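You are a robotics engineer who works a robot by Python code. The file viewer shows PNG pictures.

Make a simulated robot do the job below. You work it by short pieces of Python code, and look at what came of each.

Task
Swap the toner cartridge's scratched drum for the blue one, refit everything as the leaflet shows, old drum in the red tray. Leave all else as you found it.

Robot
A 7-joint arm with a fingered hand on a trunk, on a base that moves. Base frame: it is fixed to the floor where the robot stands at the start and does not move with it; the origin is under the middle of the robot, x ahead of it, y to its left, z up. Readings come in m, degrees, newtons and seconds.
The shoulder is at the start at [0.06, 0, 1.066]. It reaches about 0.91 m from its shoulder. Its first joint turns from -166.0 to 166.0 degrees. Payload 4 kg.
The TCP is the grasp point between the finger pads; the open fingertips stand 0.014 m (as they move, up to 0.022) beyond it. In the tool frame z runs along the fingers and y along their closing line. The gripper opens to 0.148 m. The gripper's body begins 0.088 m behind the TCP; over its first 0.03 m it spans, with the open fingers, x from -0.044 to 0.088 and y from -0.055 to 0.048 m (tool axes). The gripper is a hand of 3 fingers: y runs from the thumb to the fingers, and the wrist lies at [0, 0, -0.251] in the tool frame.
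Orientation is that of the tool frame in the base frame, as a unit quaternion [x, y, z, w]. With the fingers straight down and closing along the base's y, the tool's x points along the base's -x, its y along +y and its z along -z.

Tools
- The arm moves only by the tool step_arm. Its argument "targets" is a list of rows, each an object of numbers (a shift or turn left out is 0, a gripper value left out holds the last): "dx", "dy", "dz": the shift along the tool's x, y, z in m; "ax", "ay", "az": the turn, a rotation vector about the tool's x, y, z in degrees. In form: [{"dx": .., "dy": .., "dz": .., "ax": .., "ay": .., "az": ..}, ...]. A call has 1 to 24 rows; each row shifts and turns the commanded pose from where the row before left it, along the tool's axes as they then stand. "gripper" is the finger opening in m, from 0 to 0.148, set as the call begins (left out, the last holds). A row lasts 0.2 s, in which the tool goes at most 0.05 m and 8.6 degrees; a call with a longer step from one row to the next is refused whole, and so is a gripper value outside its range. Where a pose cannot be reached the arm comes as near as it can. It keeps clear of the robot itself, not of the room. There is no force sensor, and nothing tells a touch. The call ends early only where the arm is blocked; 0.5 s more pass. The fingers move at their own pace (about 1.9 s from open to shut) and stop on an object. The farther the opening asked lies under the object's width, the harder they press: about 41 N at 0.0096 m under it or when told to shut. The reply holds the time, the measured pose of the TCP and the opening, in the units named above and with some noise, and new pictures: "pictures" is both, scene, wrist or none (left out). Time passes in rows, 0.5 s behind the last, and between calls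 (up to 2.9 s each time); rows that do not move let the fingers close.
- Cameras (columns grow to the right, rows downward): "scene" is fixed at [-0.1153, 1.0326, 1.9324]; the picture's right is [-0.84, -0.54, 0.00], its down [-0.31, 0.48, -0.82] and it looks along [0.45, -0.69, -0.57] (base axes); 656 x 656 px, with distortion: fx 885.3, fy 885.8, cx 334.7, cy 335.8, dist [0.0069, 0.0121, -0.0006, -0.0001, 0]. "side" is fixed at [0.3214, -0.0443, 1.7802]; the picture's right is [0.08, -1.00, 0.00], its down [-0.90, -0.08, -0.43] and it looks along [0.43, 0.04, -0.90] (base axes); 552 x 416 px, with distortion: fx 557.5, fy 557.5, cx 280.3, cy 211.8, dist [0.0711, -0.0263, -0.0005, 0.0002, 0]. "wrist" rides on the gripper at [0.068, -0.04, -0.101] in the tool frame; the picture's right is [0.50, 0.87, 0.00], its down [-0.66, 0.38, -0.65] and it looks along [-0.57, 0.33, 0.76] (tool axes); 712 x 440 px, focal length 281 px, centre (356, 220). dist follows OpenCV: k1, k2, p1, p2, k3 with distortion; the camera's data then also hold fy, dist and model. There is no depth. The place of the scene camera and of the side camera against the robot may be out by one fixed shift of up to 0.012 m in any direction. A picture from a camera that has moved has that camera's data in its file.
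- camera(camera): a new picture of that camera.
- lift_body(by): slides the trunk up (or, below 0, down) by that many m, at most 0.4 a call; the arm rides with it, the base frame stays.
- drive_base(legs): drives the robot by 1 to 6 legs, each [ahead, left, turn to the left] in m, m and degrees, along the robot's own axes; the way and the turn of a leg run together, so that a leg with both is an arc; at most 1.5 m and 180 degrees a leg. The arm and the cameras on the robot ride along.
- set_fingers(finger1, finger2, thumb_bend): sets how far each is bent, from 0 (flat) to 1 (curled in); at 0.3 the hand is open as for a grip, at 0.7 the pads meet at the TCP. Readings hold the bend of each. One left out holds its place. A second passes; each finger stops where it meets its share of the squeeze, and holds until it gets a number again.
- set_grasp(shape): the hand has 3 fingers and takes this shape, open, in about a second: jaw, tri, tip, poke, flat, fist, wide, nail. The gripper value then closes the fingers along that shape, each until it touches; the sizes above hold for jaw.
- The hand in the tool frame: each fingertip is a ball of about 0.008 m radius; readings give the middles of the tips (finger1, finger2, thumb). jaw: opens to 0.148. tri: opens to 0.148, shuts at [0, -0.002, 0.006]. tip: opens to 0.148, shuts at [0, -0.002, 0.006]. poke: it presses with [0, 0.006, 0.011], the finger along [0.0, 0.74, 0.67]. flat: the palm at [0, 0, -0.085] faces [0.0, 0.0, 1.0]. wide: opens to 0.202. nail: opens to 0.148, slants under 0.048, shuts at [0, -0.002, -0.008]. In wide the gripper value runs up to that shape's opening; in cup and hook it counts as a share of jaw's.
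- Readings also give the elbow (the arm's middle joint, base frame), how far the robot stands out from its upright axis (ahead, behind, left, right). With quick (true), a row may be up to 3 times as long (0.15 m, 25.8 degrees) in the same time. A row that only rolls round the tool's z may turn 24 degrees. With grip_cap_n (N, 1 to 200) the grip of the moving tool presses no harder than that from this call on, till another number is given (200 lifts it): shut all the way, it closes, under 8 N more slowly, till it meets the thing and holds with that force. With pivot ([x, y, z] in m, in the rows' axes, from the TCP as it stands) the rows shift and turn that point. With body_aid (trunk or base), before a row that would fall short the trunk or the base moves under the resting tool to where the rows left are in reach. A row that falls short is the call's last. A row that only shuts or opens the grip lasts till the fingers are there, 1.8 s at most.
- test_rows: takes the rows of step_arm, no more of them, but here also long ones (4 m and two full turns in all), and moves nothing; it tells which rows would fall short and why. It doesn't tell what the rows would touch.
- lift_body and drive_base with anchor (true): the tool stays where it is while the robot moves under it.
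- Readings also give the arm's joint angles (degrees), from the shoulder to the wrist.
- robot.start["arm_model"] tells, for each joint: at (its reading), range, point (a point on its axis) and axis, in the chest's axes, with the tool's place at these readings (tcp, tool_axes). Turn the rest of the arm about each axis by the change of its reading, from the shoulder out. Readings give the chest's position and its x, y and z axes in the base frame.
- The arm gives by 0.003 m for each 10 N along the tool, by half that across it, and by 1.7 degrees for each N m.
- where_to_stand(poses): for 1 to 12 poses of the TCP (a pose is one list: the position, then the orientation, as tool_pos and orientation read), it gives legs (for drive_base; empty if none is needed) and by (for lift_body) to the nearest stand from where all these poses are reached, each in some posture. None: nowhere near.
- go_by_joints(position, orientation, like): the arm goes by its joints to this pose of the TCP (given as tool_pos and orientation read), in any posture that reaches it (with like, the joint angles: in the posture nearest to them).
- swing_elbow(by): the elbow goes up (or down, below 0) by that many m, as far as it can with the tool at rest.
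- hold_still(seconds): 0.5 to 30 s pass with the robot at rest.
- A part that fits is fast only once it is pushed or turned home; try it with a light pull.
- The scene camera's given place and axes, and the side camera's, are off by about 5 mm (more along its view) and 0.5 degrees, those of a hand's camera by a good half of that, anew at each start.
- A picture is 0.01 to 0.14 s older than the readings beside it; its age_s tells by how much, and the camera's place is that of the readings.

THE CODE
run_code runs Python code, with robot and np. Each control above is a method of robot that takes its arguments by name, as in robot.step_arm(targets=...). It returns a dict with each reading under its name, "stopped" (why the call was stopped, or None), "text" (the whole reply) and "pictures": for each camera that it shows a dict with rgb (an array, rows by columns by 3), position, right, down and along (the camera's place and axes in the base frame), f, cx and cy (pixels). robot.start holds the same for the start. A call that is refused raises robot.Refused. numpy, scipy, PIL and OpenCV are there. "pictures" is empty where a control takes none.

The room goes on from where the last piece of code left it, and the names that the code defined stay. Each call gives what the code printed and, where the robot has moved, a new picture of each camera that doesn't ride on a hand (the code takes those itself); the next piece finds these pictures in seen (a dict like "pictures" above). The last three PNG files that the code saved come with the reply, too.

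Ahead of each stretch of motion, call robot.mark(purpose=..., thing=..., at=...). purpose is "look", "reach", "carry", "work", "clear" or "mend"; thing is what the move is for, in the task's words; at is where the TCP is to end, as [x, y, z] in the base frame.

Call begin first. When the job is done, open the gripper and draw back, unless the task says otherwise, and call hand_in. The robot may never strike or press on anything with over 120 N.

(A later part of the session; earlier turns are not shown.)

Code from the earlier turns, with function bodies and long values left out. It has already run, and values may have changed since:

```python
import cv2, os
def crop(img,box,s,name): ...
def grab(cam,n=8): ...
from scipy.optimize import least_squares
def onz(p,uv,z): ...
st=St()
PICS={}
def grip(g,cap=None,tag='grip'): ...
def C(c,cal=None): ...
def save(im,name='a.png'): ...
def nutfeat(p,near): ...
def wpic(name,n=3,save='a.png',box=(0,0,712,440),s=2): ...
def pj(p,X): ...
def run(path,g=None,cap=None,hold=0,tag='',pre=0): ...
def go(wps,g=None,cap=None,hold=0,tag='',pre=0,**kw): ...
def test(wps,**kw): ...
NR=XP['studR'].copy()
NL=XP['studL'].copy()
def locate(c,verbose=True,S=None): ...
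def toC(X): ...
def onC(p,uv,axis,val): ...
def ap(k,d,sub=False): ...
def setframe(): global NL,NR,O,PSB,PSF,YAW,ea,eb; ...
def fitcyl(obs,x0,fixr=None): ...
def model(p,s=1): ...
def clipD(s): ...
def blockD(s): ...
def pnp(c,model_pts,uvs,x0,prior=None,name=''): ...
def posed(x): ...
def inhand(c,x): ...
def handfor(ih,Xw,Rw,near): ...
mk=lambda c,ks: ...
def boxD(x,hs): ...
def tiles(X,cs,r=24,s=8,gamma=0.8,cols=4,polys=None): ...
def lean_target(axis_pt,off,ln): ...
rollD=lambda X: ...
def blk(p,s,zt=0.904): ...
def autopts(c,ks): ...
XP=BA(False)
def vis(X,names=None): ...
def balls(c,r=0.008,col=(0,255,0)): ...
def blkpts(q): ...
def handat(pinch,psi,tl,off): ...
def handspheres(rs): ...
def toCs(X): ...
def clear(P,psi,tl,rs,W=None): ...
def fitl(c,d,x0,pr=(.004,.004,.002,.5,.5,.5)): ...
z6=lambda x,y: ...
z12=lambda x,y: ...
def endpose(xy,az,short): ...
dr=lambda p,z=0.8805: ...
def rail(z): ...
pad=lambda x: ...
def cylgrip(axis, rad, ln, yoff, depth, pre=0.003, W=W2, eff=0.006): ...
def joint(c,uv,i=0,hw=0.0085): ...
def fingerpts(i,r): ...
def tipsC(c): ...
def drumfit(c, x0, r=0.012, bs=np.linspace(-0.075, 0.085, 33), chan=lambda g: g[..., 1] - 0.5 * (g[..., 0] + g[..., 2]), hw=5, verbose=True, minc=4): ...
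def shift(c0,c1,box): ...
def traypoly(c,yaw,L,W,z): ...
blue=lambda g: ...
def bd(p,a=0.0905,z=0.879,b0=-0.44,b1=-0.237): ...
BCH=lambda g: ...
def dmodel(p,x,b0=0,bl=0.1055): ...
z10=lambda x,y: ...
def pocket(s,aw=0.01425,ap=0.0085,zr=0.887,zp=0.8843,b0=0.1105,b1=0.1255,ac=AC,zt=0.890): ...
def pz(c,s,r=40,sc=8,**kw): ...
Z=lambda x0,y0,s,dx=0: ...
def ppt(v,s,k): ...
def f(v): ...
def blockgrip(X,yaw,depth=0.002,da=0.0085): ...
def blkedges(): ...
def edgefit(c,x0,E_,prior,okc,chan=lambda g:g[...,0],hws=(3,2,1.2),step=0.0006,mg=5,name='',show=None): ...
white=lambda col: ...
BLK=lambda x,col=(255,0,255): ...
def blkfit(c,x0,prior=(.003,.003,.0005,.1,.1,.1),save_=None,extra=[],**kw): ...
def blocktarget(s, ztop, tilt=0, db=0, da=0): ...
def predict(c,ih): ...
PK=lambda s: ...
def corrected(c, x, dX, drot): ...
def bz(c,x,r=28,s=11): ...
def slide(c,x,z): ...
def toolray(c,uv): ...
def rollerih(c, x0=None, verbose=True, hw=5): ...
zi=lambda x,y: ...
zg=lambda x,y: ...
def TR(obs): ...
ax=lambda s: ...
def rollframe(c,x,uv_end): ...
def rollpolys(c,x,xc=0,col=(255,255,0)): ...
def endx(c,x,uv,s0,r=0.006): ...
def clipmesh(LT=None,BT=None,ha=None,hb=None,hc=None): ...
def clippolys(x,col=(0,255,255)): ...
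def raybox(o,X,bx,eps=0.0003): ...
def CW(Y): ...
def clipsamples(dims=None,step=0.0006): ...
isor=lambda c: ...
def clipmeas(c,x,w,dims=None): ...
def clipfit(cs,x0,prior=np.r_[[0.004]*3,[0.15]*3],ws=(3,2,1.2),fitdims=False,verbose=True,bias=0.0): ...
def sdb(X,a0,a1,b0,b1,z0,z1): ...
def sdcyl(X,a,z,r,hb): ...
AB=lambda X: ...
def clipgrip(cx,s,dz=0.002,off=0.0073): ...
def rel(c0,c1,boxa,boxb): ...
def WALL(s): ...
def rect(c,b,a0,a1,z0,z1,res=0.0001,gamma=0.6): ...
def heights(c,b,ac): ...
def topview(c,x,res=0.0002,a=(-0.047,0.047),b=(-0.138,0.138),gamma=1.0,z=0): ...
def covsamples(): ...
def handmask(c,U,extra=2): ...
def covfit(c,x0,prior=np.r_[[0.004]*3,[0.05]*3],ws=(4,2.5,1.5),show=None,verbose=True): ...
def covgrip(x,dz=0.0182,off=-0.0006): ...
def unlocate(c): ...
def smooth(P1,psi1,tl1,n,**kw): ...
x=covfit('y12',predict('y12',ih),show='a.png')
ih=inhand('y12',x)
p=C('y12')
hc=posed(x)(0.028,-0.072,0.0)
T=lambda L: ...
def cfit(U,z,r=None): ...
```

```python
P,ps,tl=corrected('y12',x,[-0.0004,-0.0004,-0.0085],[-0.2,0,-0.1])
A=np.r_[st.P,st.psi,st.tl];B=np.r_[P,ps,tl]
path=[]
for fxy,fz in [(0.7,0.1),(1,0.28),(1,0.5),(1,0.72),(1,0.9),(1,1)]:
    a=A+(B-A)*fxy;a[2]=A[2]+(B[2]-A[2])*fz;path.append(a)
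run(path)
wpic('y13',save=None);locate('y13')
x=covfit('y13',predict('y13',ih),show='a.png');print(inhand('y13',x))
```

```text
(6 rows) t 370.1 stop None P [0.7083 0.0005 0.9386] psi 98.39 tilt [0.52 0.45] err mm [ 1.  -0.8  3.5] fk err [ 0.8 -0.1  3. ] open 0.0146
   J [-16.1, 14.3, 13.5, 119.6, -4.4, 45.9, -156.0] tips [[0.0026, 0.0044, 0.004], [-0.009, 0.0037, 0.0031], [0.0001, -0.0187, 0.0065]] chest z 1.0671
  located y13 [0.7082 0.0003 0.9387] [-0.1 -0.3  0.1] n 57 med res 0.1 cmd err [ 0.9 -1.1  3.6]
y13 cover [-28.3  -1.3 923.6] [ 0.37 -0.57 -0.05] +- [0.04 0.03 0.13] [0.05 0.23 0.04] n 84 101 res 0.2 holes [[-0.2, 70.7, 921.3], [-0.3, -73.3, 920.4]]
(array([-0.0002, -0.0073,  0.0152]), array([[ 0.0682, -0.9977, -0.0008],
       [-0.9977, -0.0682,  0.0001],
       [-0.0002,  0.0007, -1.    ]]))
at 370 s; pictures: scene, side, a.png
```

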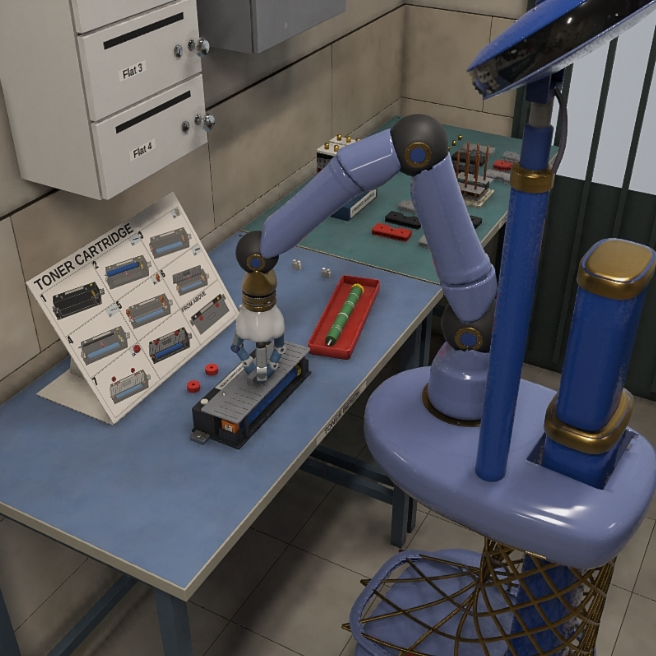

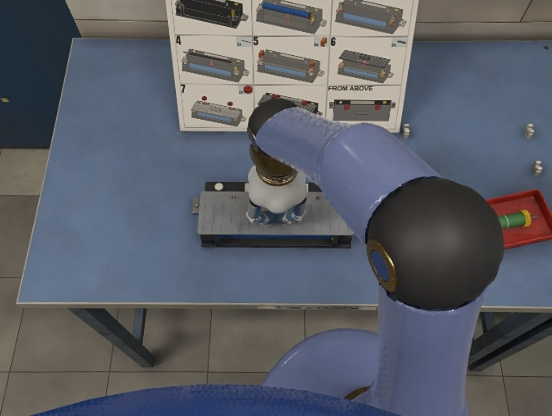

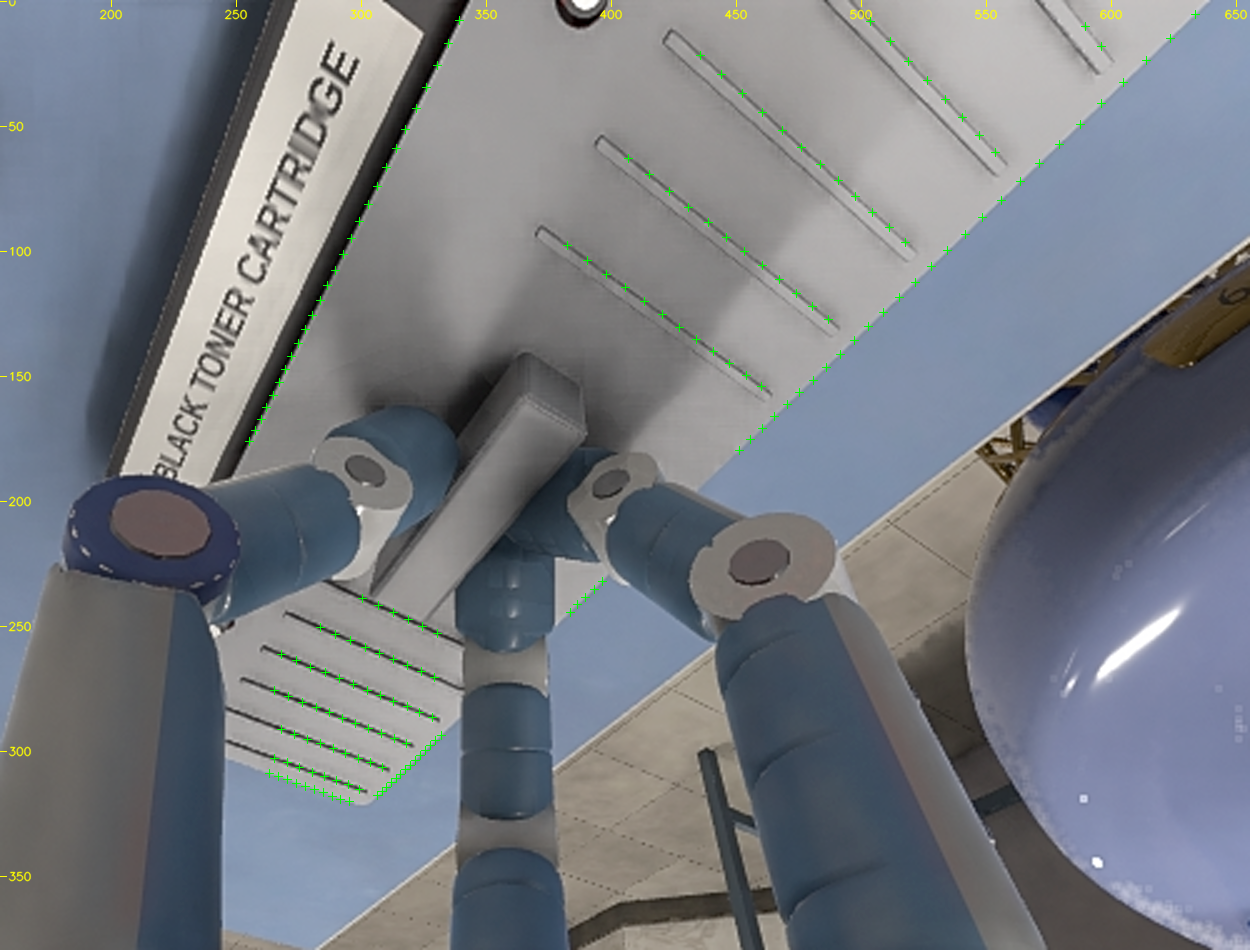

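```python
P,ps,tl=corrected('y13',x,[0.0002,0.0,-0.0088],[-0.3,0.1,0.0])
smooth(P,ps,tl,4)
wpic('y14',save=None);locate('y14')
x=covfit('y14',predict('y14',ih),show='a.png');print(inhand('y14',x))
```

```text
(4 rows) t 371.1 stop None P [0.7087 0.0004 0.9302] psi 98.47 tilt [0.84 0.09] err mm [ 1.3 -1.   3.9] fk err [ 1.5 -0.5  5. ] open 0.0146
   J [-19.7, 14.9, 9.8, 120.0, -4.2, 44.6, -156.1] tips [[0.0026, 0.0044, 0.004], [-0.0096, 0.0039, 0.0026], [0.0001, -0.0187, 0.0065]] chest z 1.0668
  located y14 [0.7085 0.0005 0.9315] [-0.2  0.1  1.3] n 55 med res 0.1 cmd err [ 1.  -1.   5.2]
y14 cover [-27.8  -1.1 916.6] [ 0.28 -1.78 -0.31] +- [0.04 0.03 0.13] [0.05 0.23 0.04] n 83 101 res 0.19 holes [[0.7, 70.7, 914.9], [-0.1, -73.3, 914.2]]
(array([-0.0002, -0.0074,  0.015 ]), array([[ 0.0734, -0.9973,  0.0034],
       [-0.9972, -0.0733,  0.0166],
       [-0.0163, -0.0046, -0.9999]]))
at 371 s; pictures: scene, side, a.png
```

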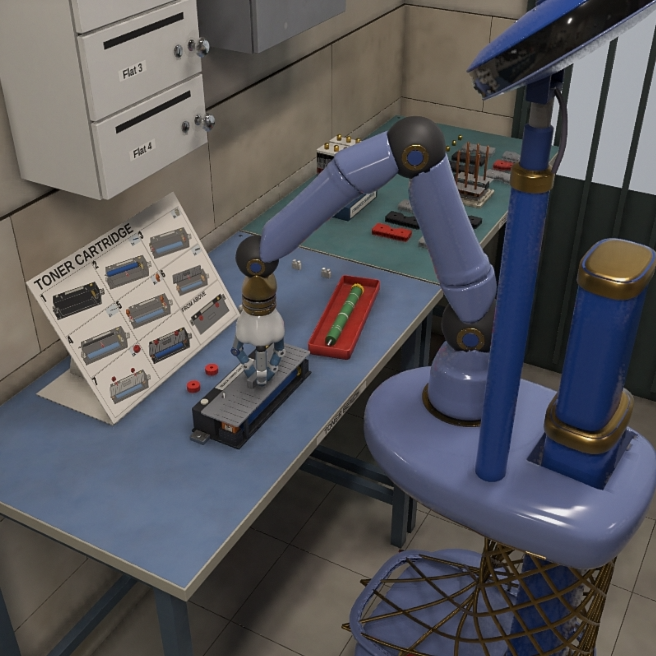

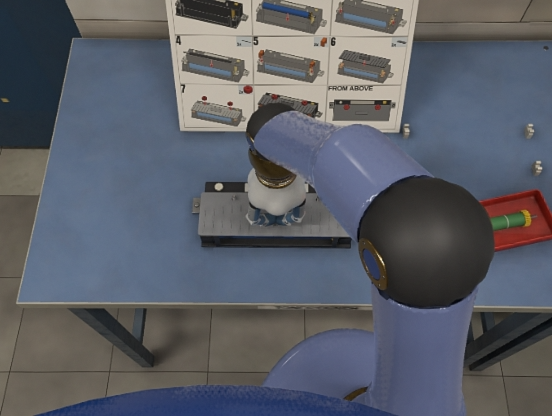

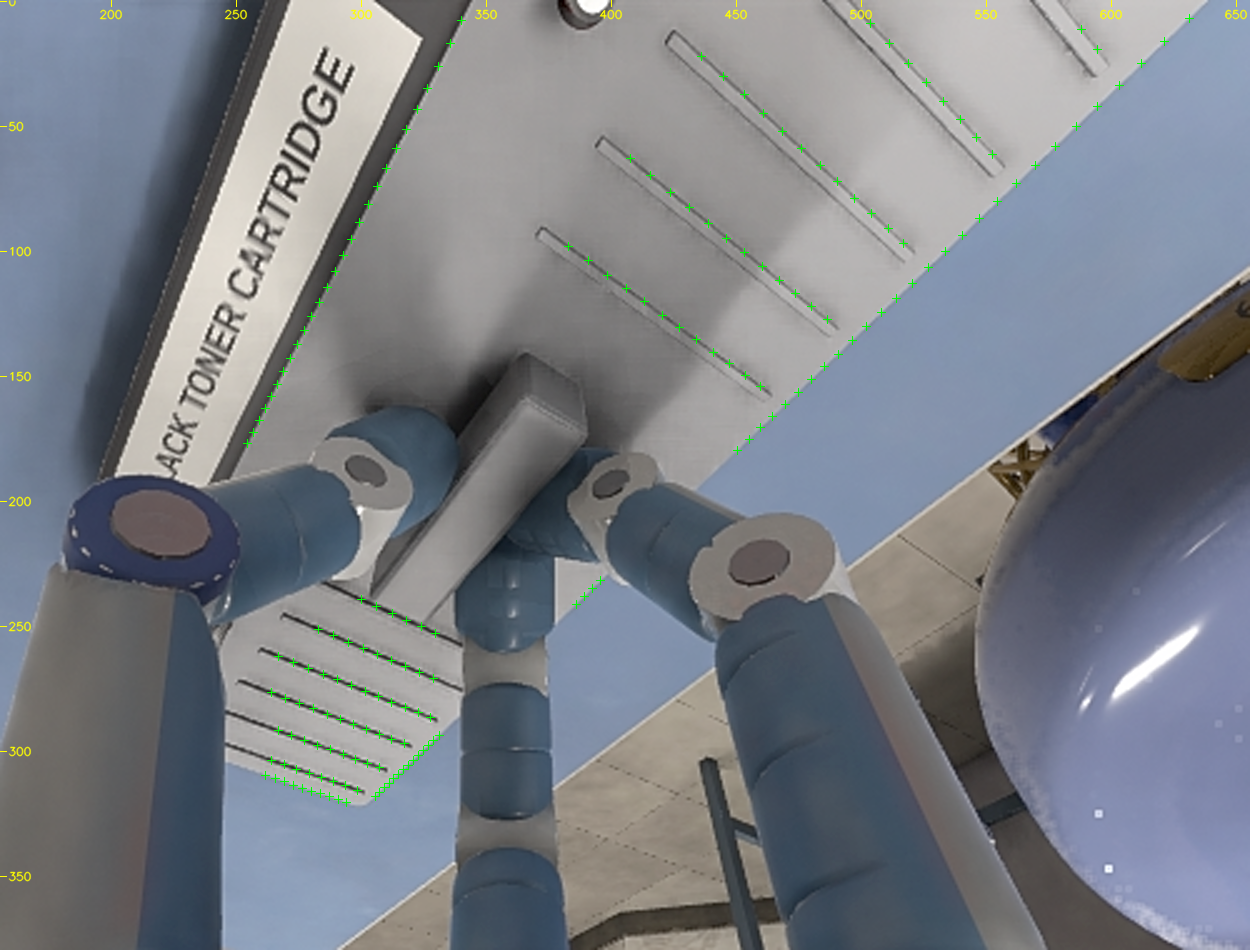

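```python
for k in PICS:
    if k[0] in 'nml' and k[1:].isdigit():
        q=PICS[k]
        try: cc,ax=nutfeat(q,(360,208))
        except Exception as e: cc=ax=None
        print(k,'cmd',q.get('cmd'),'P',q['P'],'open',q.get('opening'),cc,ax, q['tips'].round(4).tolist() if 'tips' in q else '')
print(NL,NR,XP['nutPR'],XP['nutPL'])
```

```text
n0 cmd None P [ 0.7493 -0.0657  0.9314] open 0.0202 [361.1815 205.6144] [10.9406 12.9973] [[0.016, 0.0096, 0.0067], [-0.0146, 0.0093, 0.0047], [0.0011, -0.0172, 0.0043]]
n1 cmd None P [ 0.7488 -0.0655  0.931 ] open 0.0203 [360.0829 208.6841] [10.1068 12.7257] [[0.0141, 0.0076, 0.005], [-0.0165, 0.008, 0.006], [-0.0006, -0.016, 0.0052]]
n2 cmd [ 0.7496 -0.066   0.9341 95.    ] P [ 0.7506 -0.0675  0.9318] open 0.0199 [360.4716 209.3179] [10.2984 12.3481] [[0.0141, 0.0076, 0.005], [-0.0151, 0.0088, 0.0048], [0.0002, -0.0145, 0.0047]]
n3 cmd [  0.7496  -0.066    0.9355 120.    ] P [ 0.7495 -0.0669  0.9329] open 0.0201 [358.9196 207.1368] [10.9439 13.0647] [[0.0141, 0.0087, 0.0049], [-0.0138, 0.0096, 0.0035], [0.0001, -0.0164, 0.0049]]
n4 cmd [  0.7496  -0.066    0.9365 132.    ] P [ 0.7512 -0.0664  0.9342] open 0.0213 [360.7478 208.8456] [10.3791 12.5079] [[0.014, 0.0076, 0.0048], [-0.016, 0.0099, 0.0046], [0.0001, -0.0146, 0.0037]]
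n5 cmd [  0.7496  -0.066    0.9374 132.    ] P [ 0.7487 -0.0664  0.9355] open 0.0197 [359.0816 204.8369] [10.2282 13.0028] [[0.0153, 0.0081, 0.0051], [-0.0125, 0.0095, 0.005], [0.0004, -0.0175, 0.0048]]
n6 cmd [  0.7496  -0.066    0.9386 132.    ] P [ 0.7498 -0.0657  0.9401] open 0.0007 [359.5 207.5] [28.2496 28.2496] [[0.0033, 0.0024, 0.0042], [-0.0037, 0.0021, 0.0048], [0.0001, -0.0058, 0.0035]]
m1 cmd [ 0.778 -0.072  0.95  94.6  ] P [ 0.7782 -0.0719  0.951 ] open 0.037 [359.8763 209.8432] [23.1216 27.2614] [[0.0232, 0.0129, 0.0056], [-0.0228, 0.0134, 0.0056], [-0.0005, -0.0267, 0.0058]]
m2 cmd [ 0.7778 -0.0718  0.9288 94.6   ] P [ 0.7774 -0.0713  0.9306] open 0.0183 [350.5478 214.528 ] [ 7.0456 18.226 ] [[0.0146, 0.0085, 0.0044], [-0.0124, 0.007, 0.004], [0.0006, -0.0151, 0.0046]]
m3 cmd [ 0.779  -0.0718  0.955  94.6   ] P [ 0.7781 -0.0717  0.956 ] open 0.0179 [350.3894 214.44  ] [ 6.7156 18.9205] [[0.0146, 0.0085, 0.0044], [-0.0122, 0.0074, 0.0043], [0.0006, -0.0151, 0.0046]]
m4 cmd [  0.853   -0.02     0.8915 -55.4   ] P [ 0.8527 -0.0198  0.8924] open 0.0168 [350.7613 214.0539] [ 7.6716 20.0822] [[0.0144, 0.0083, 0.0063], [-0.0136, 0.0085, 0.0056], [0.0006, -0.0155, 0.0062]]
m5 cmd [  0.853   -0.02     0.8835 -55.4   ] P [ 0.8526 -0.0194  0.8845] open 0.0392 [357.052  210.4265] [20.3916 30.4626] [[0.0241, 0.0135, 0.0054], [-0.0237, 0.0144, 0.0054], [-0.0006, -0.0282, 0.0061]]
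m6 cmd [  0.853   -0.02     0.8835 -55.4   ] P [ 0.8526 -0.0194  0.8845] open 0.0392 [357.0262 210.4402] [20.3311 30.5544] [[0.0241, 0.0135, 0.0054], [-0.0237, 0.0144, 0.0054], [-0.0006, -0.0282, 0.0061]]
m7 cmd [  0.8545  -0.033    0.881  -55.4   ] P [ 0.8538 -0.0279  0.882 ] open 0.0394 [357.12   212.8352] [16.9796 26.7944] [[0.0241, 0.0135, 0.0054], [-0.0237, 0.0144, 0.0054], [-0.0006, -0.0282, 0.0061]]
l0 cmd [   0.7368    0.0787    0.952  -216.    ] P [0.7359 0.0779 0.9517] open 0.0394 [358.5658 209.2206] [21.9177 27.7081] [[0.0241, 0.0135, 0.0054], [-0.0237, 0.0144, 0.0054], [-0.0006, -0.0282, 0.0061]]
l1 cmd [   0.7381    0.0772    0.9255 -216.    ] P [0.7372 0.0767 0.9302] open 0.0346 [359.21  206.662] [11.0553 13.199 ] [[0.0201, 0.0113, 0.0065], [-0.0189, 0.0113, 0.0061], [-0.0001, -0.0256, 0.0059]]
l2 cmd [  0.7381   0.0772   0.9308 151.    ] P [0.7492 0.0722 0.9297] open 0.0065 [358.2745 203.788 ] [18.9194 27.2043] [[-0.015, 0.0166, -0.0044], [-0.0071, -0.0151, -0.0033], [-0.0001, -0.0102, 0.0026]]
l3 cmd [  0.7381   0.0772   0.9315 151.    ] P [0.738  0.0769 0.9342] open 0.0196 [359.4908 205.5807] [11.1932 13.3081] [[0.0143, 0.0085, 0.0057], [-0.0152, 0.0086, 0.0051], [0.0001, -0.017, 0.006]]
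l4 cmd [   0.7378    0.0774    0.9295 -216.    ] P [0.7369 0.0765 0.9307] open 0.0369 [358.8533 207.9871] [10.8702 13.1763] [[0.0224, 0.0134, 0.0059], [-0.0221, 0.0131, 0.0048], [0.0001, -0.0261, 0.0058]]
l5 cmd [  0.7378   0.0774   0.9306 151.    ] P [0.7376 0.0767 0.9337] open 0.0207 [359.1747 206.9523] [11.0709 13.2131] [[0.0164, 0.0092, 0.0053], [-0.0148, 0.009, 0.0048], [0.0009, -0.0187, 0.0064]]
l6 cmd [   0.7381    0.0778    0.9296 -216.    ] P [0.7368 0.0768 0.9318] open 0.0354 [359.4954 207.6504] [10.8503 13.0728] [[0.0237, 0.0128, 0.0057], [-0.0223, 0.0126, 0.006], [-0.0007, -0.0256, 0.0068]]
l7 cmd [  0.7381   0.0778   0.9332 151.    ] P [0.738  0.0771 0.9361] open 0.0201 [361.6122 207.6825] [10.4644 12.9873] [[0.0164, 0.0081, 0.0059], [-0.0137, 0.0085, 0.006], [0.0, -0.0171, 0.0046]]
l8 cmd [  0.7381   0.0778   0.955  151.    ] P [0.7371 0.076  0.9563] open 0.0195 [362.1561 206.981 ] [10.6097 13.4339] [[0.0162, 0.0084, 0.007], [-0.0137, 0.0085, 0.006], [-0.0001, -0.017, 0.0057]]
l9 cmd [ 0.849   0.042   0.8742 94.6   ] P [0.8483 0.0409 0.8756] open 0.0201 [361.2599 208.1961] [10.779  13.3493] [[0.0164, 0.0091, 0.006], [-0.0133, 0.0078, 0.0052], [0.0003, -0.0167, 0.0043]]
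[0.7377 0.0768 0.9255] [ 0.7494 -0.0666  0.9255] [ 0.8535 -0.0223  0.8724] [0.8472 0.0398 0.8726]
at 371 s; pictures: none, as the robot has not moved
```

```python
robot.mark(purpose='clear',thing='cover',at=[float(st.P[0]),float(st.P[1]),0.96])
A=np.r_[st.P,st.psi,st.tl]
run([A,A+[0,0,0.0015,0,0,0],A+[0,0,0.004,0,0,0]],g=0.046)
wpic('y15',save=None);locate('y15')
x=covfit('y15',x,show='a.png')
```

```text
(3 rows) t 373.6 stop None P [0.7079 0.0011 0.9329] psi 98.43 tilt [0.71 0.  ] err mm [ 0.4 -0.4  2.6] fk err [ 1.2 -0.6  3.9] open 0.0463
   J [-19.6, 14.6, 9.9, 119.8, -4.1, 45.2, -156.2] tips [[0.0273, 0.0149, 0.0062], [-0.0271, 0.016, 0.0062], [0.0001, -0.0308, 0.0064]] chest z 1.0667
  located y15 [0.7084 0.0005 0.9339] [ 0.6 -0.6  1. ] n 52 med res 0.09 cmd err [ 1.  -0.9  3.6]
y15 cover [-27.5  -1.1 916.5] [ 0.23 -1.62 -0.33] +- [0.04 0.03 0.12] [0.05 0.21 0.04] n 87 111 res 0.2 holes [[0.9, 70.7, 914.6], [0.1, -73.3, 914.0]]
at 374 s; pictures: scene, side, a.png
```

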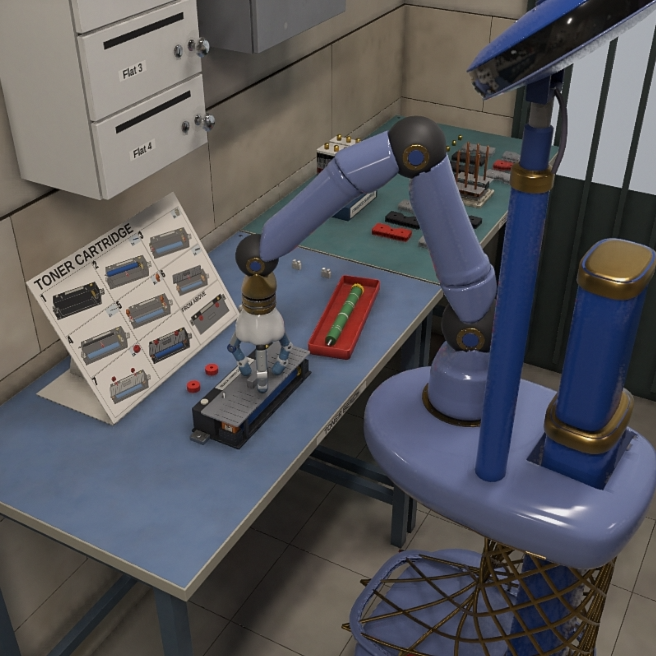

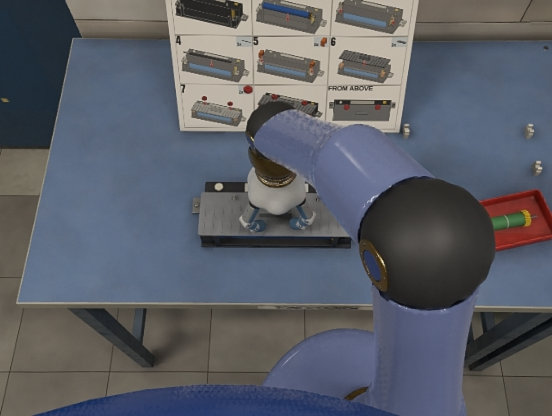

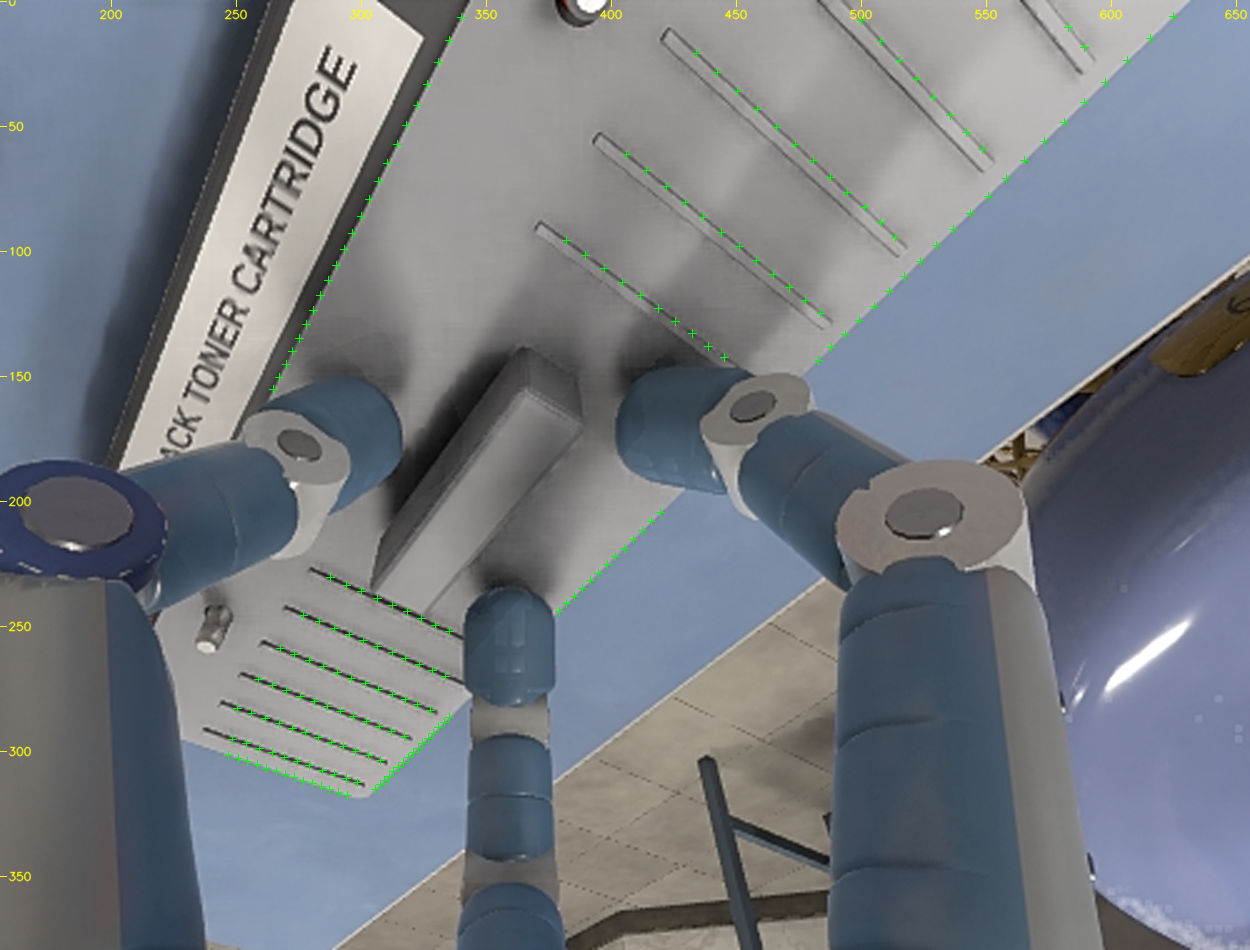

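```python
def fixpic(name,cam,n=8):
    q=grab(cam,n);q.pop('r');PICS[name]=q
fixpic('S22','scene');fixpic('D22','side')
def two(c0,c1,box,s,name,g=0.7):
    x0,y0,x1,y1=box;T=[]
    for c in (c0,c1):
        a=cv2.resize(PICS[c]['rgb'][y0:y1,x0:x1],None,fx=s,fy=s,interpolation=cv2.INTER_CUBIC);T.append((255*(a/255.)**g).astype(np.uint8))
    save(np.hstack(T),name)
two('S2','S22',(185,335,315,455),6,'a.png')
two('D2','D22',(185,172,265,255),9,'b.png')
save(np.vstack([cv2.resize(PICS[c]['rgb'][:360,130:680],None,fx=1.8,fy=1.8,interpolation=cv2.INTER_CUBIC) for c in ('c0','y15')]),'c.png')
```

```text
at 374 s; pictures: a.png, b.png, c.png
```

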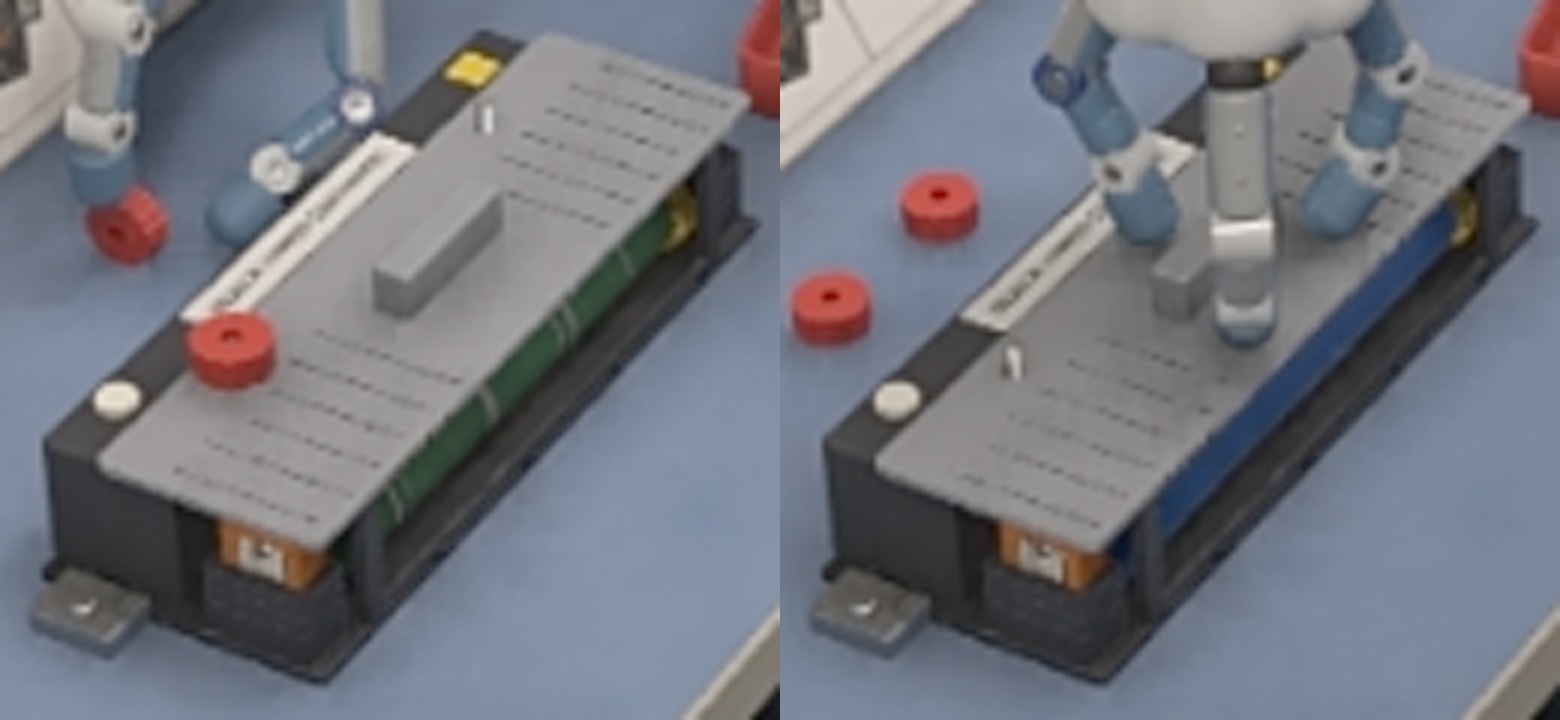

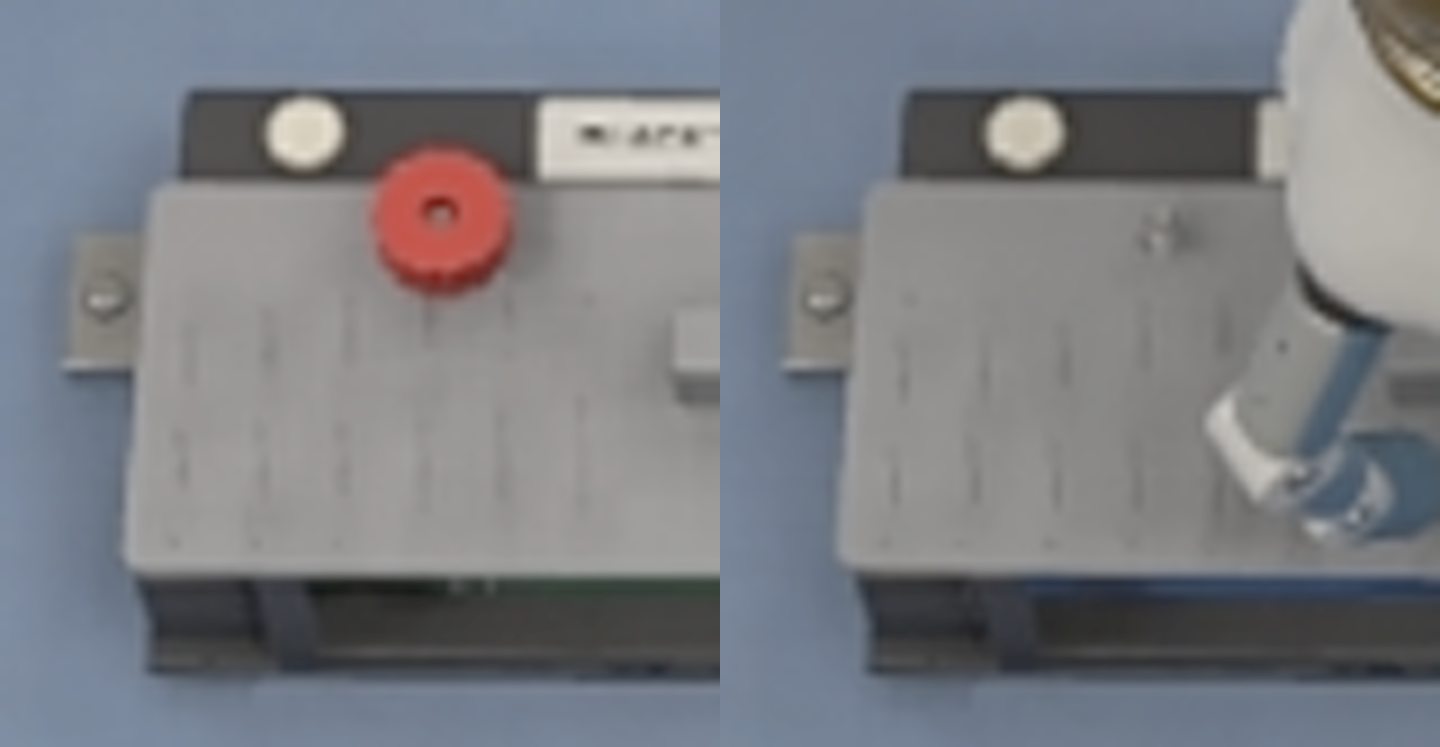

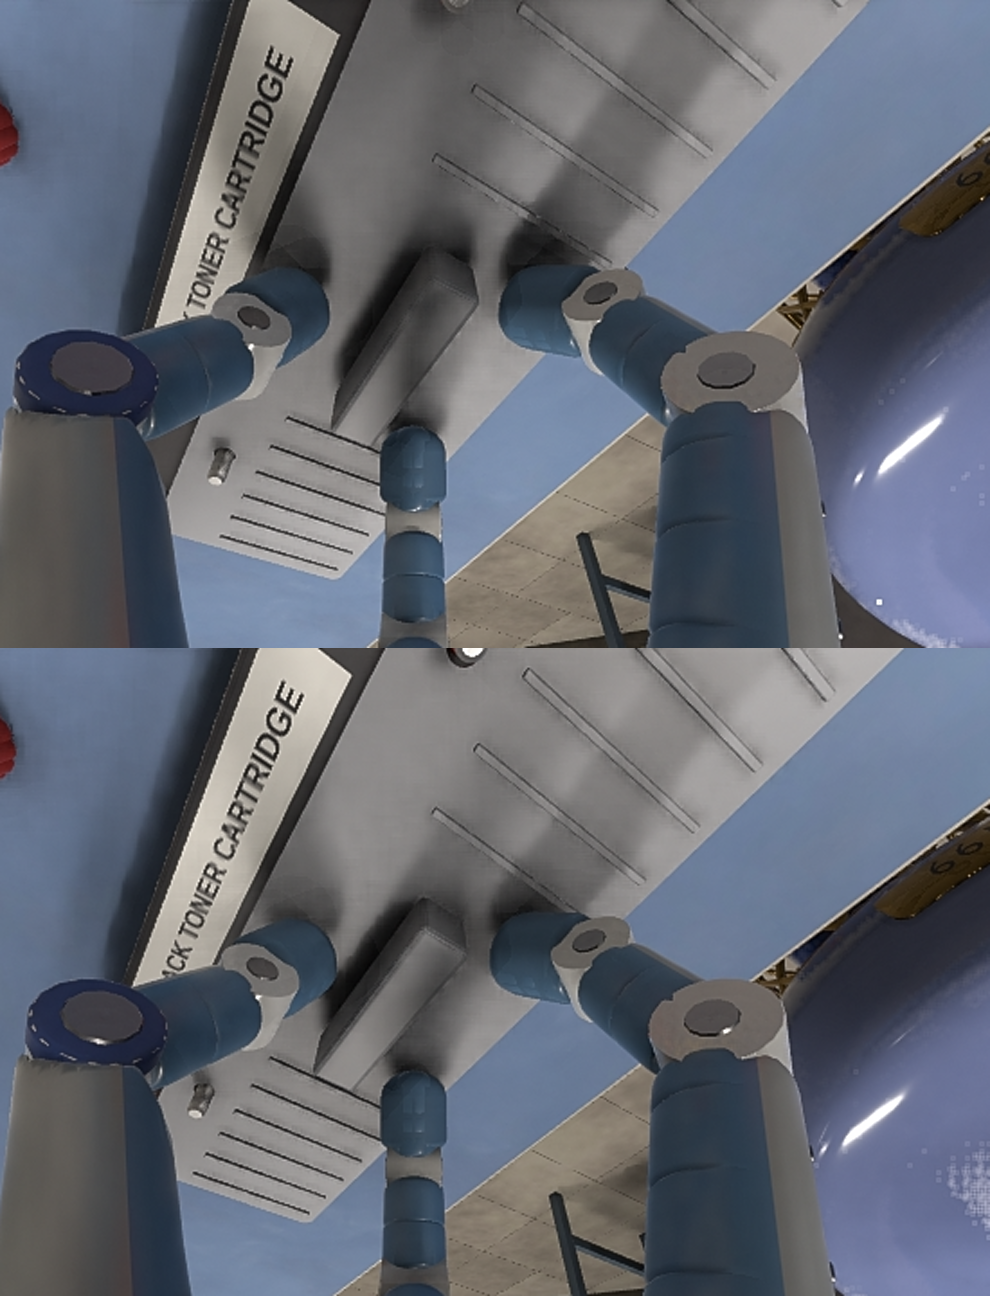

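```python
def edgeshift(c0,c1,A,B,n=12,hw=2.5):
    p=C(c0);X=np.array([A+(B-A)*t for t in np.linspace(0,1,n)]);U=pj(p,CW(X));t=U[-1]-U[0];t/=np.linalg.norm(t);nn=np.r_[-t[1],t[0]]
    def prof(c,s):
        o=np.arange(-hw,hw+.01,0.25)+s;Zz=(U[:,None]+o[None,:,None]*nn).astype(np.float32)
        v=cv2.remap(cv2.GaussianBlur(PICS[c]['rgb'].astype(np.float32),(0,0),0.6),Zz[...,0],Zz[...,1],cv2.INTER_LANCZOS4).mean(0).mean(1);v=np.gradient(v);return v/np.linalg.norm(v)
    ss=np.arange(-1.5,1.5,0.03);sc=[(prof(c0,-s/2)*prof(c1,s/2)).sum() for s in ss];i=np.argmax(sc)
    M=X.mean(0);J=np.array([(pj(p,CW([M+e*1e-3]))[0]-pj(p,CW([M]))[0])@nn for e in np.eye(3)])
    return ss[i],sc[i],J,M
zt=0.9145
E={'left b':((0.008,0.129,zt),(-0.02,0.129,zt)),'left f':((-0.035,0.129,zt),(-0.063,0.129,zt)),
   'back L':((0.012,0.125,zt),(0.012,0.092,zt)),'front L':((-0.068,0.125,zt),(-0.068,0.105,zt)),
   'front M':((-0.068,0.05,zt),(-0.068,0.02,zt)),'front R':((-0.068,-0.11,zt),(-0.068,-0.125,zt)),'right f':((-0.045,-0.129,zt),(-0.062,-0.129,zt)),
   'ref hopper back':((0.035,0.12,0.9115),(0.035,0.06,0.9115)),'ref hopper left':((0.033,0.125,0.9115),(0.016,0.125,0.9115))}
for k,(A,B) in E.items():
    for a,b in (('S2','S22'),('S','S22'),('D2','D22')):
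        s,sc,J,M=edgeshift(a,b,np.array(A),np.array(B));print(k,a,'shift %.2f corr %.3f'%(s,sc),'px/mm',J.round(2))
```

```text
Traceback (most recent call last):
  File "code260", line 16, in <module>
    s,sc,J,M=edgeshift(a,b,np.array(A),np.array(B));print(k,a,'shift %.2f corr %.3f'%(s,sc),'px/mm',J.round(2))
             ~~~~~~~~~^^^^^^^^^^^^^^^^^^^^^^^^^^^^^
  File "code260", line 7, in edgeshift
    M=X.mean(0);J=np.array([(pj(p,CW([M+e*1e-3]))[0]-pj(p,CW([M]))[0])@nn for e in np.eye(3)])
                                  ~~^^^^^^^^^^^^
  File "code200", line 5, in CW
    def CW(Y): return O+np.outer(Y[:,0],ea)+np.outer(Y[:,1],eb)+np.outer(Y[:,2],[0,0,1])
                                 ~^^^^^
TypeError: list indices must be integers or slices, not tuple
at 374 s; pictures: none, as the robot has not moved
```

```python
CW0=CW
def CW(Y): return CW0(np.atleast_2d(np.array(Y,float)))
for k,(A,B) in E.items():
    for a,b in (('S2','S22'),('D2','D22')):
        s,sc,J,M=edgeshift(a,b,np.array(A),np.array(B));print(k,a,'shift %.2f corr %.3f'%(s,sc),'px/mm',J.round(2))
```

```text
left b S2 shift 0.54 corr 1.000 px/mm [ 0.    0.41 -0.39]
left b D2 shift 0.57 corr 0.982 px/mm [0.   0.59 0.1 ]
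left f S2 shift 0.60 corr 0.998 px/mm [ 0.    0.41 -0.4 ]
left f D2 shift 0.75 corr 1.000 px/mm [0.  0.6 0.1]
back L S2 shift -0.12 corr 0.999 px/mm [-0.44 -0.   -0.34]
back L D2 shift -0.09 corr 0.998 px/mm [-0.52 -0.   -0.27]
front L S2 shift -0.15 corr 0.999 px/mm [-0.46 -0.   -0.33]
front L D2 shift -0.18 corr 0.999 px/mm [-0.56  0.   -0.23]
front M S2 shift 0.42 corr 0.983 px/mm [-0.45 -0.   -0.32]
front M D2 shift 0.15 corr 0.989 px/mm [-0.55  0.   -0.23]
front R S2 shift 0.30 corr 0.996 px/mm [-0.42 -0.   -0.3 ]
front R D2 shift 0.33 corr 0.999 px/mm [-0.56  0.   -0.23]
right f S2 shift 0.30 corr 0.979 px/mm [-0.    0.32 -0.39]
right f D2 shift 1.47 corr -0.182 px/mm [-0.    0.6  -0.08]
ref hopper back S2 shift 0.06 corr 1.000 px/mm [-0.43 -0.   -0.34]
ref hopper back D2 shift 0.00 corr 0.999 px/mm [-0.51 -0.   -0.27]
ref hopper left S2 shift 0.09 corr 0.998 px/mm [ 0.    0.4  -0.39]
ref hopper left D2 shift -0.03 corr 1.000 px/mm [0.   0.58 0.09]
at 374 s; pictures: none, as the robot has not moved
```

```python
p=C('S22');b0=np.array([0.898,0.207,0.86]);b1=np.array([0.932,-0.214,0.86]);u=(b1-b0)/np.linalg.norm(b1-b0);nb=np.array([-u[1],u[0],0])
for b,uv in ((b0,(26,281)),(b1,(173,193))):
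    o=least_squares(lambda q:pj(p,np.array([b+nb*q[0]+[0,0,q[1]]]))[0]-uv,[0.1,0.2]);print(o.x,o.fun,np.degrees(np.arctan2(*o.x)))
print(pj(p,np.array([b0,b1])))
print([ (j['range']) for j in robot.start['arm_model']['joints']] if 'joints' in robot.start['arm_model'] else robot.start['arm_model'])
nR=np.array([0.8536,-0.0224,0.8727]);ERR=np.array([0.0008,-0.0009,0.0036])
w=[((st.P[0]+0.002,st.P[1],0.962),100),((nR[0]-ERR[0],nR[1]-ERR[1],0.955),128),((nR[0]-ERR[0],nR[1]-ERR[1],0.8795),132,0.03)]
test(w)
```

```text
[0.1454 0.2692] [-0. -0.] 28.369485769381416
[0.1488 0.2602] [ 0. -0.] 29.76763038612174
[[113.1746 426.3417]
 [239.8545 316.2022]]
{'at': [29.8, -10.6, -13.81, 116.14, -2.65, 74.18, -132.67], 'range': [[-164.0, 164.0], [-84.0, 118.0], [-147.0, 147.0], [2.0, 147.0], [-164.0, 164.0], [-115.0, 115.0], [-172.0, 172.0]], 'point': [[0.06, 0.0, -0.1617], [0.06, 0.0, 0.0002], [0.0439, 0.0092, 0.0995], [0.0322, 0.0058, 0.3376], [0.1116, -0.0696, 0.3444], [0.2672, -0.213, 0.2845], [0.2671, -0.2131, 0.2145]], 'axis': [[0.0, 0.0, -1.0], [0.497, 0.8677, 0.0], [-0.1595, 0.0914, 0.983], [0.6863, 0.726, 0.0439], [0.7073, -0.6521, -0.2728], [0.6777, 0.7353, -0.0006], [-0.0006, -0.0003, -1.0]], 'slides': [False, False, False, False, False, False, False], 'tcp': [0.267, -0.2131, 0.0338], 'tool_axes': [[-1.0, 0.0, 0.0006], [0.0, 1.0, -0.0003], [-0.0006, -0.0003, -1.0]]}
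every row is in reach
fingertips at the last pose, as now bent (base frame): [[0.861, -0.052, 0.876], [0.824, -0.013, 0.876], [0.877, -0.001, 0.876]]
at 374 s; pictures: scene, side
```

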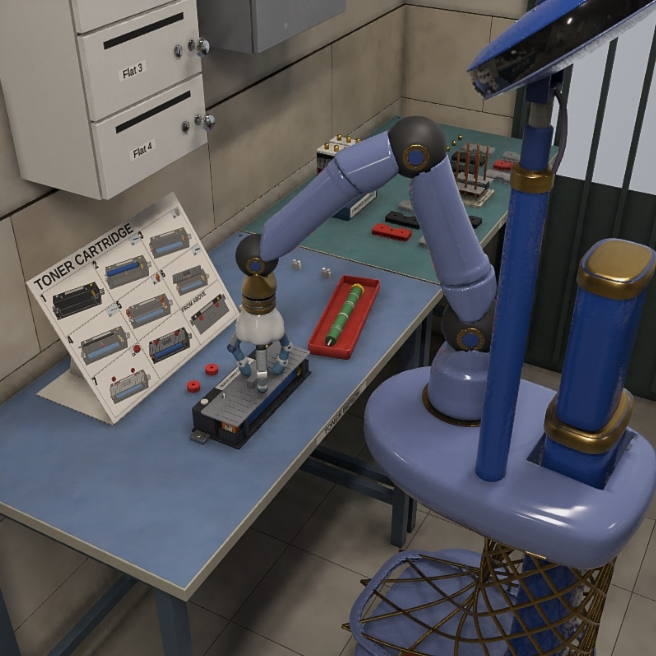

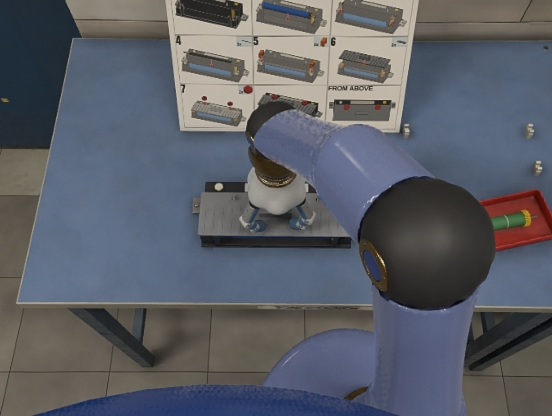

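```python
robot.mark(purpose='reach',thing='red nut (right)',at=[0.8536,-0.0224,0.876])
w=[((st.P[0]+0.002,st.P[1],0.964),98.5,0.025),((nR[0]-ERR[0],nR[1]-ERR[1],0.957),100),((nR[0]-ERR[0],nR[1]-ERR[1],0.8795),100,0.03)]
go(w)
q=wpic('z0',box=(256,120,456,290),s=5)
cc,ax=nutfeat(q,(360,200));print(cc,ax)
o,d=toolray('z0',cc);print(onz(C('z0'),cc,0.8727),q['P'])
```

```text
(9 rows) t 375.8 stop None P [ 0.8539 -0.0216  0.8819] psi 99.88 tilt [-0.16  0.36] err mm [ 1.1 -0.1  2.4] fk err [0.8 0.6 3.9] open 0.0476
   J [-8.3, 37.9, 13.5, 92.6, -10.2, 50.7, -164.3] tips [[0.0273, 0.0149, 0.0062], [-0.027, 0.016, 0.0048], [0.0001, -0.0308, 0.0064]] chest z 1.0666
[360.5357 197.4049] [10.7874 12.94  ]
[ 0.8545 -0.0233  0.8727] [ 0.8539 -0.0216  0.8819]
at 376 s; pictures: scene, side, a.png
```

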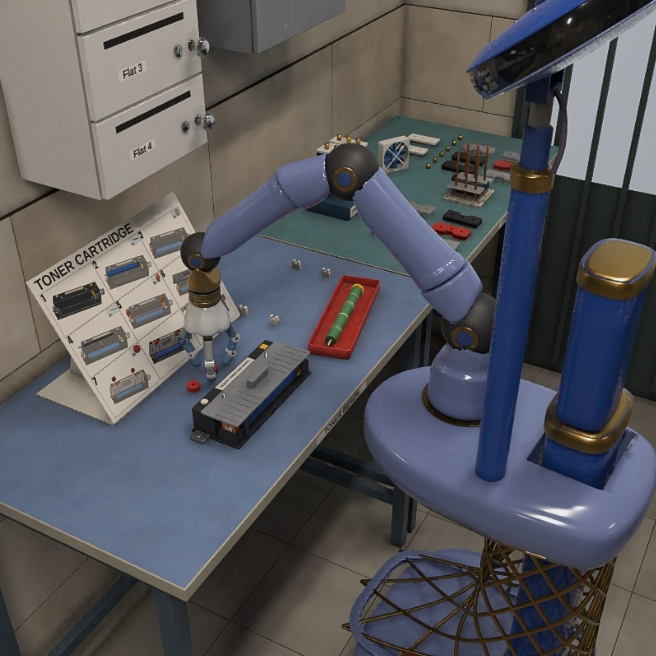

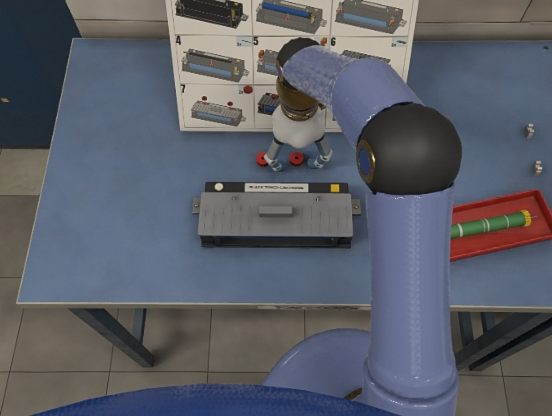

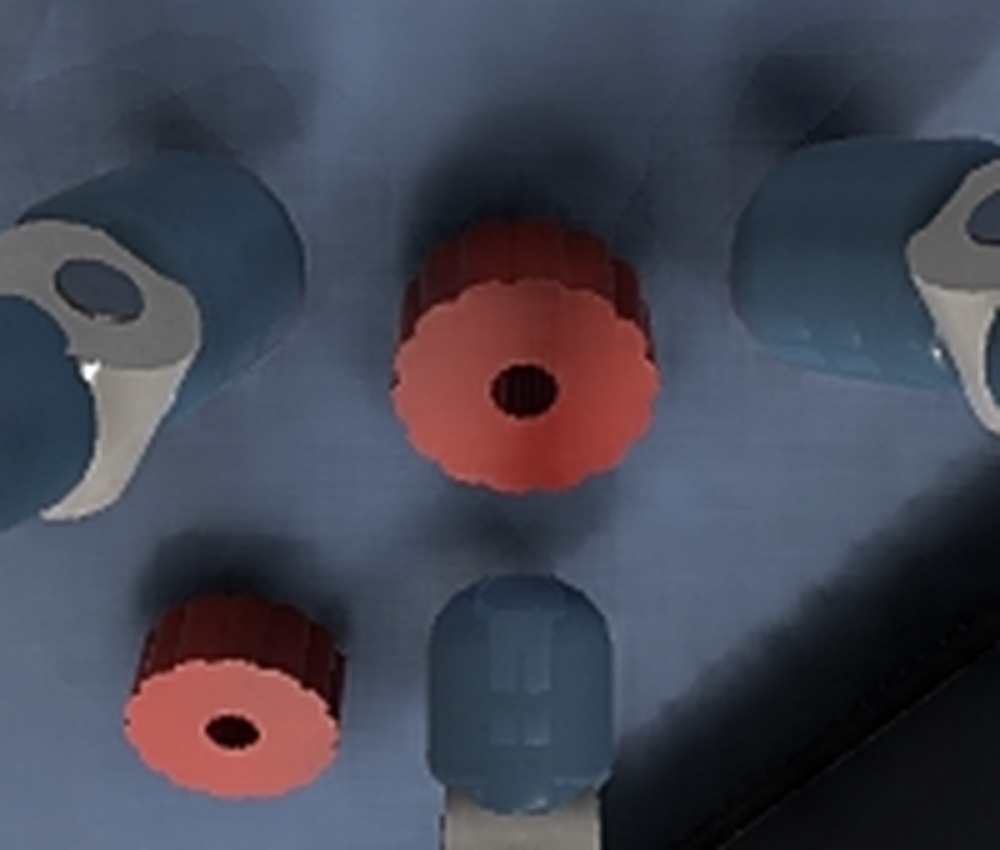

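```python
go([((st.P[0]-0.0002,st.P[1]-0.0008,0.8727),100,0.004)])
grip(0,12)
q=wpic('z1',box=(256,120,456,290),s=5)
cc,ax=nutfeat(q,(360,206));print(cc,ax);print(onz(C('z1'),cc,0.8727),q['P'])
```

```text
(2 rows) t 376.7 stop None P [ 0.8527 -0.0233  0.8765] psi 99.90 tilt [-0.11  0.4 ] err mm [ 0.1 -1.   3.8] fk err [0.9 0.1 3.8] open 0.0476
   J [-8.2, 38.4, 13.4, 93.1, -10.4, 49.6, -164.2] tips [[0.0273, 0.0149, 0.0062], [-0.027, 0.016, 0.0048], [0.0001, -0.0308, 0.0064]] chest z 1.0666
grip t 378.4 stop None P [ 0.8527 -0.0232  0.8764] psi 99.90 tilt [-0.1   0.41] err mm [ 0.1 -0.9  3.7] fk err [0.9 0.1 3.7] open 0.0216
   J [-8.2, 38.4, 13.4, 93.1, -10.4, 49.6, -164.2] tips [[0.0151, 0.0087, 0.005], [-0.0177, 0.0098, 0.0047], [0.0006, -0.0152, 0.0047]] chest z 1.0666
[362.071  213.2393] [ 9.0768 11.985 ]
[ 0.8493 -0.0211  0.8727] [ 0.8527 -0.0232  0.8764]
at 378 s; pictures: scene, side, a.png
```

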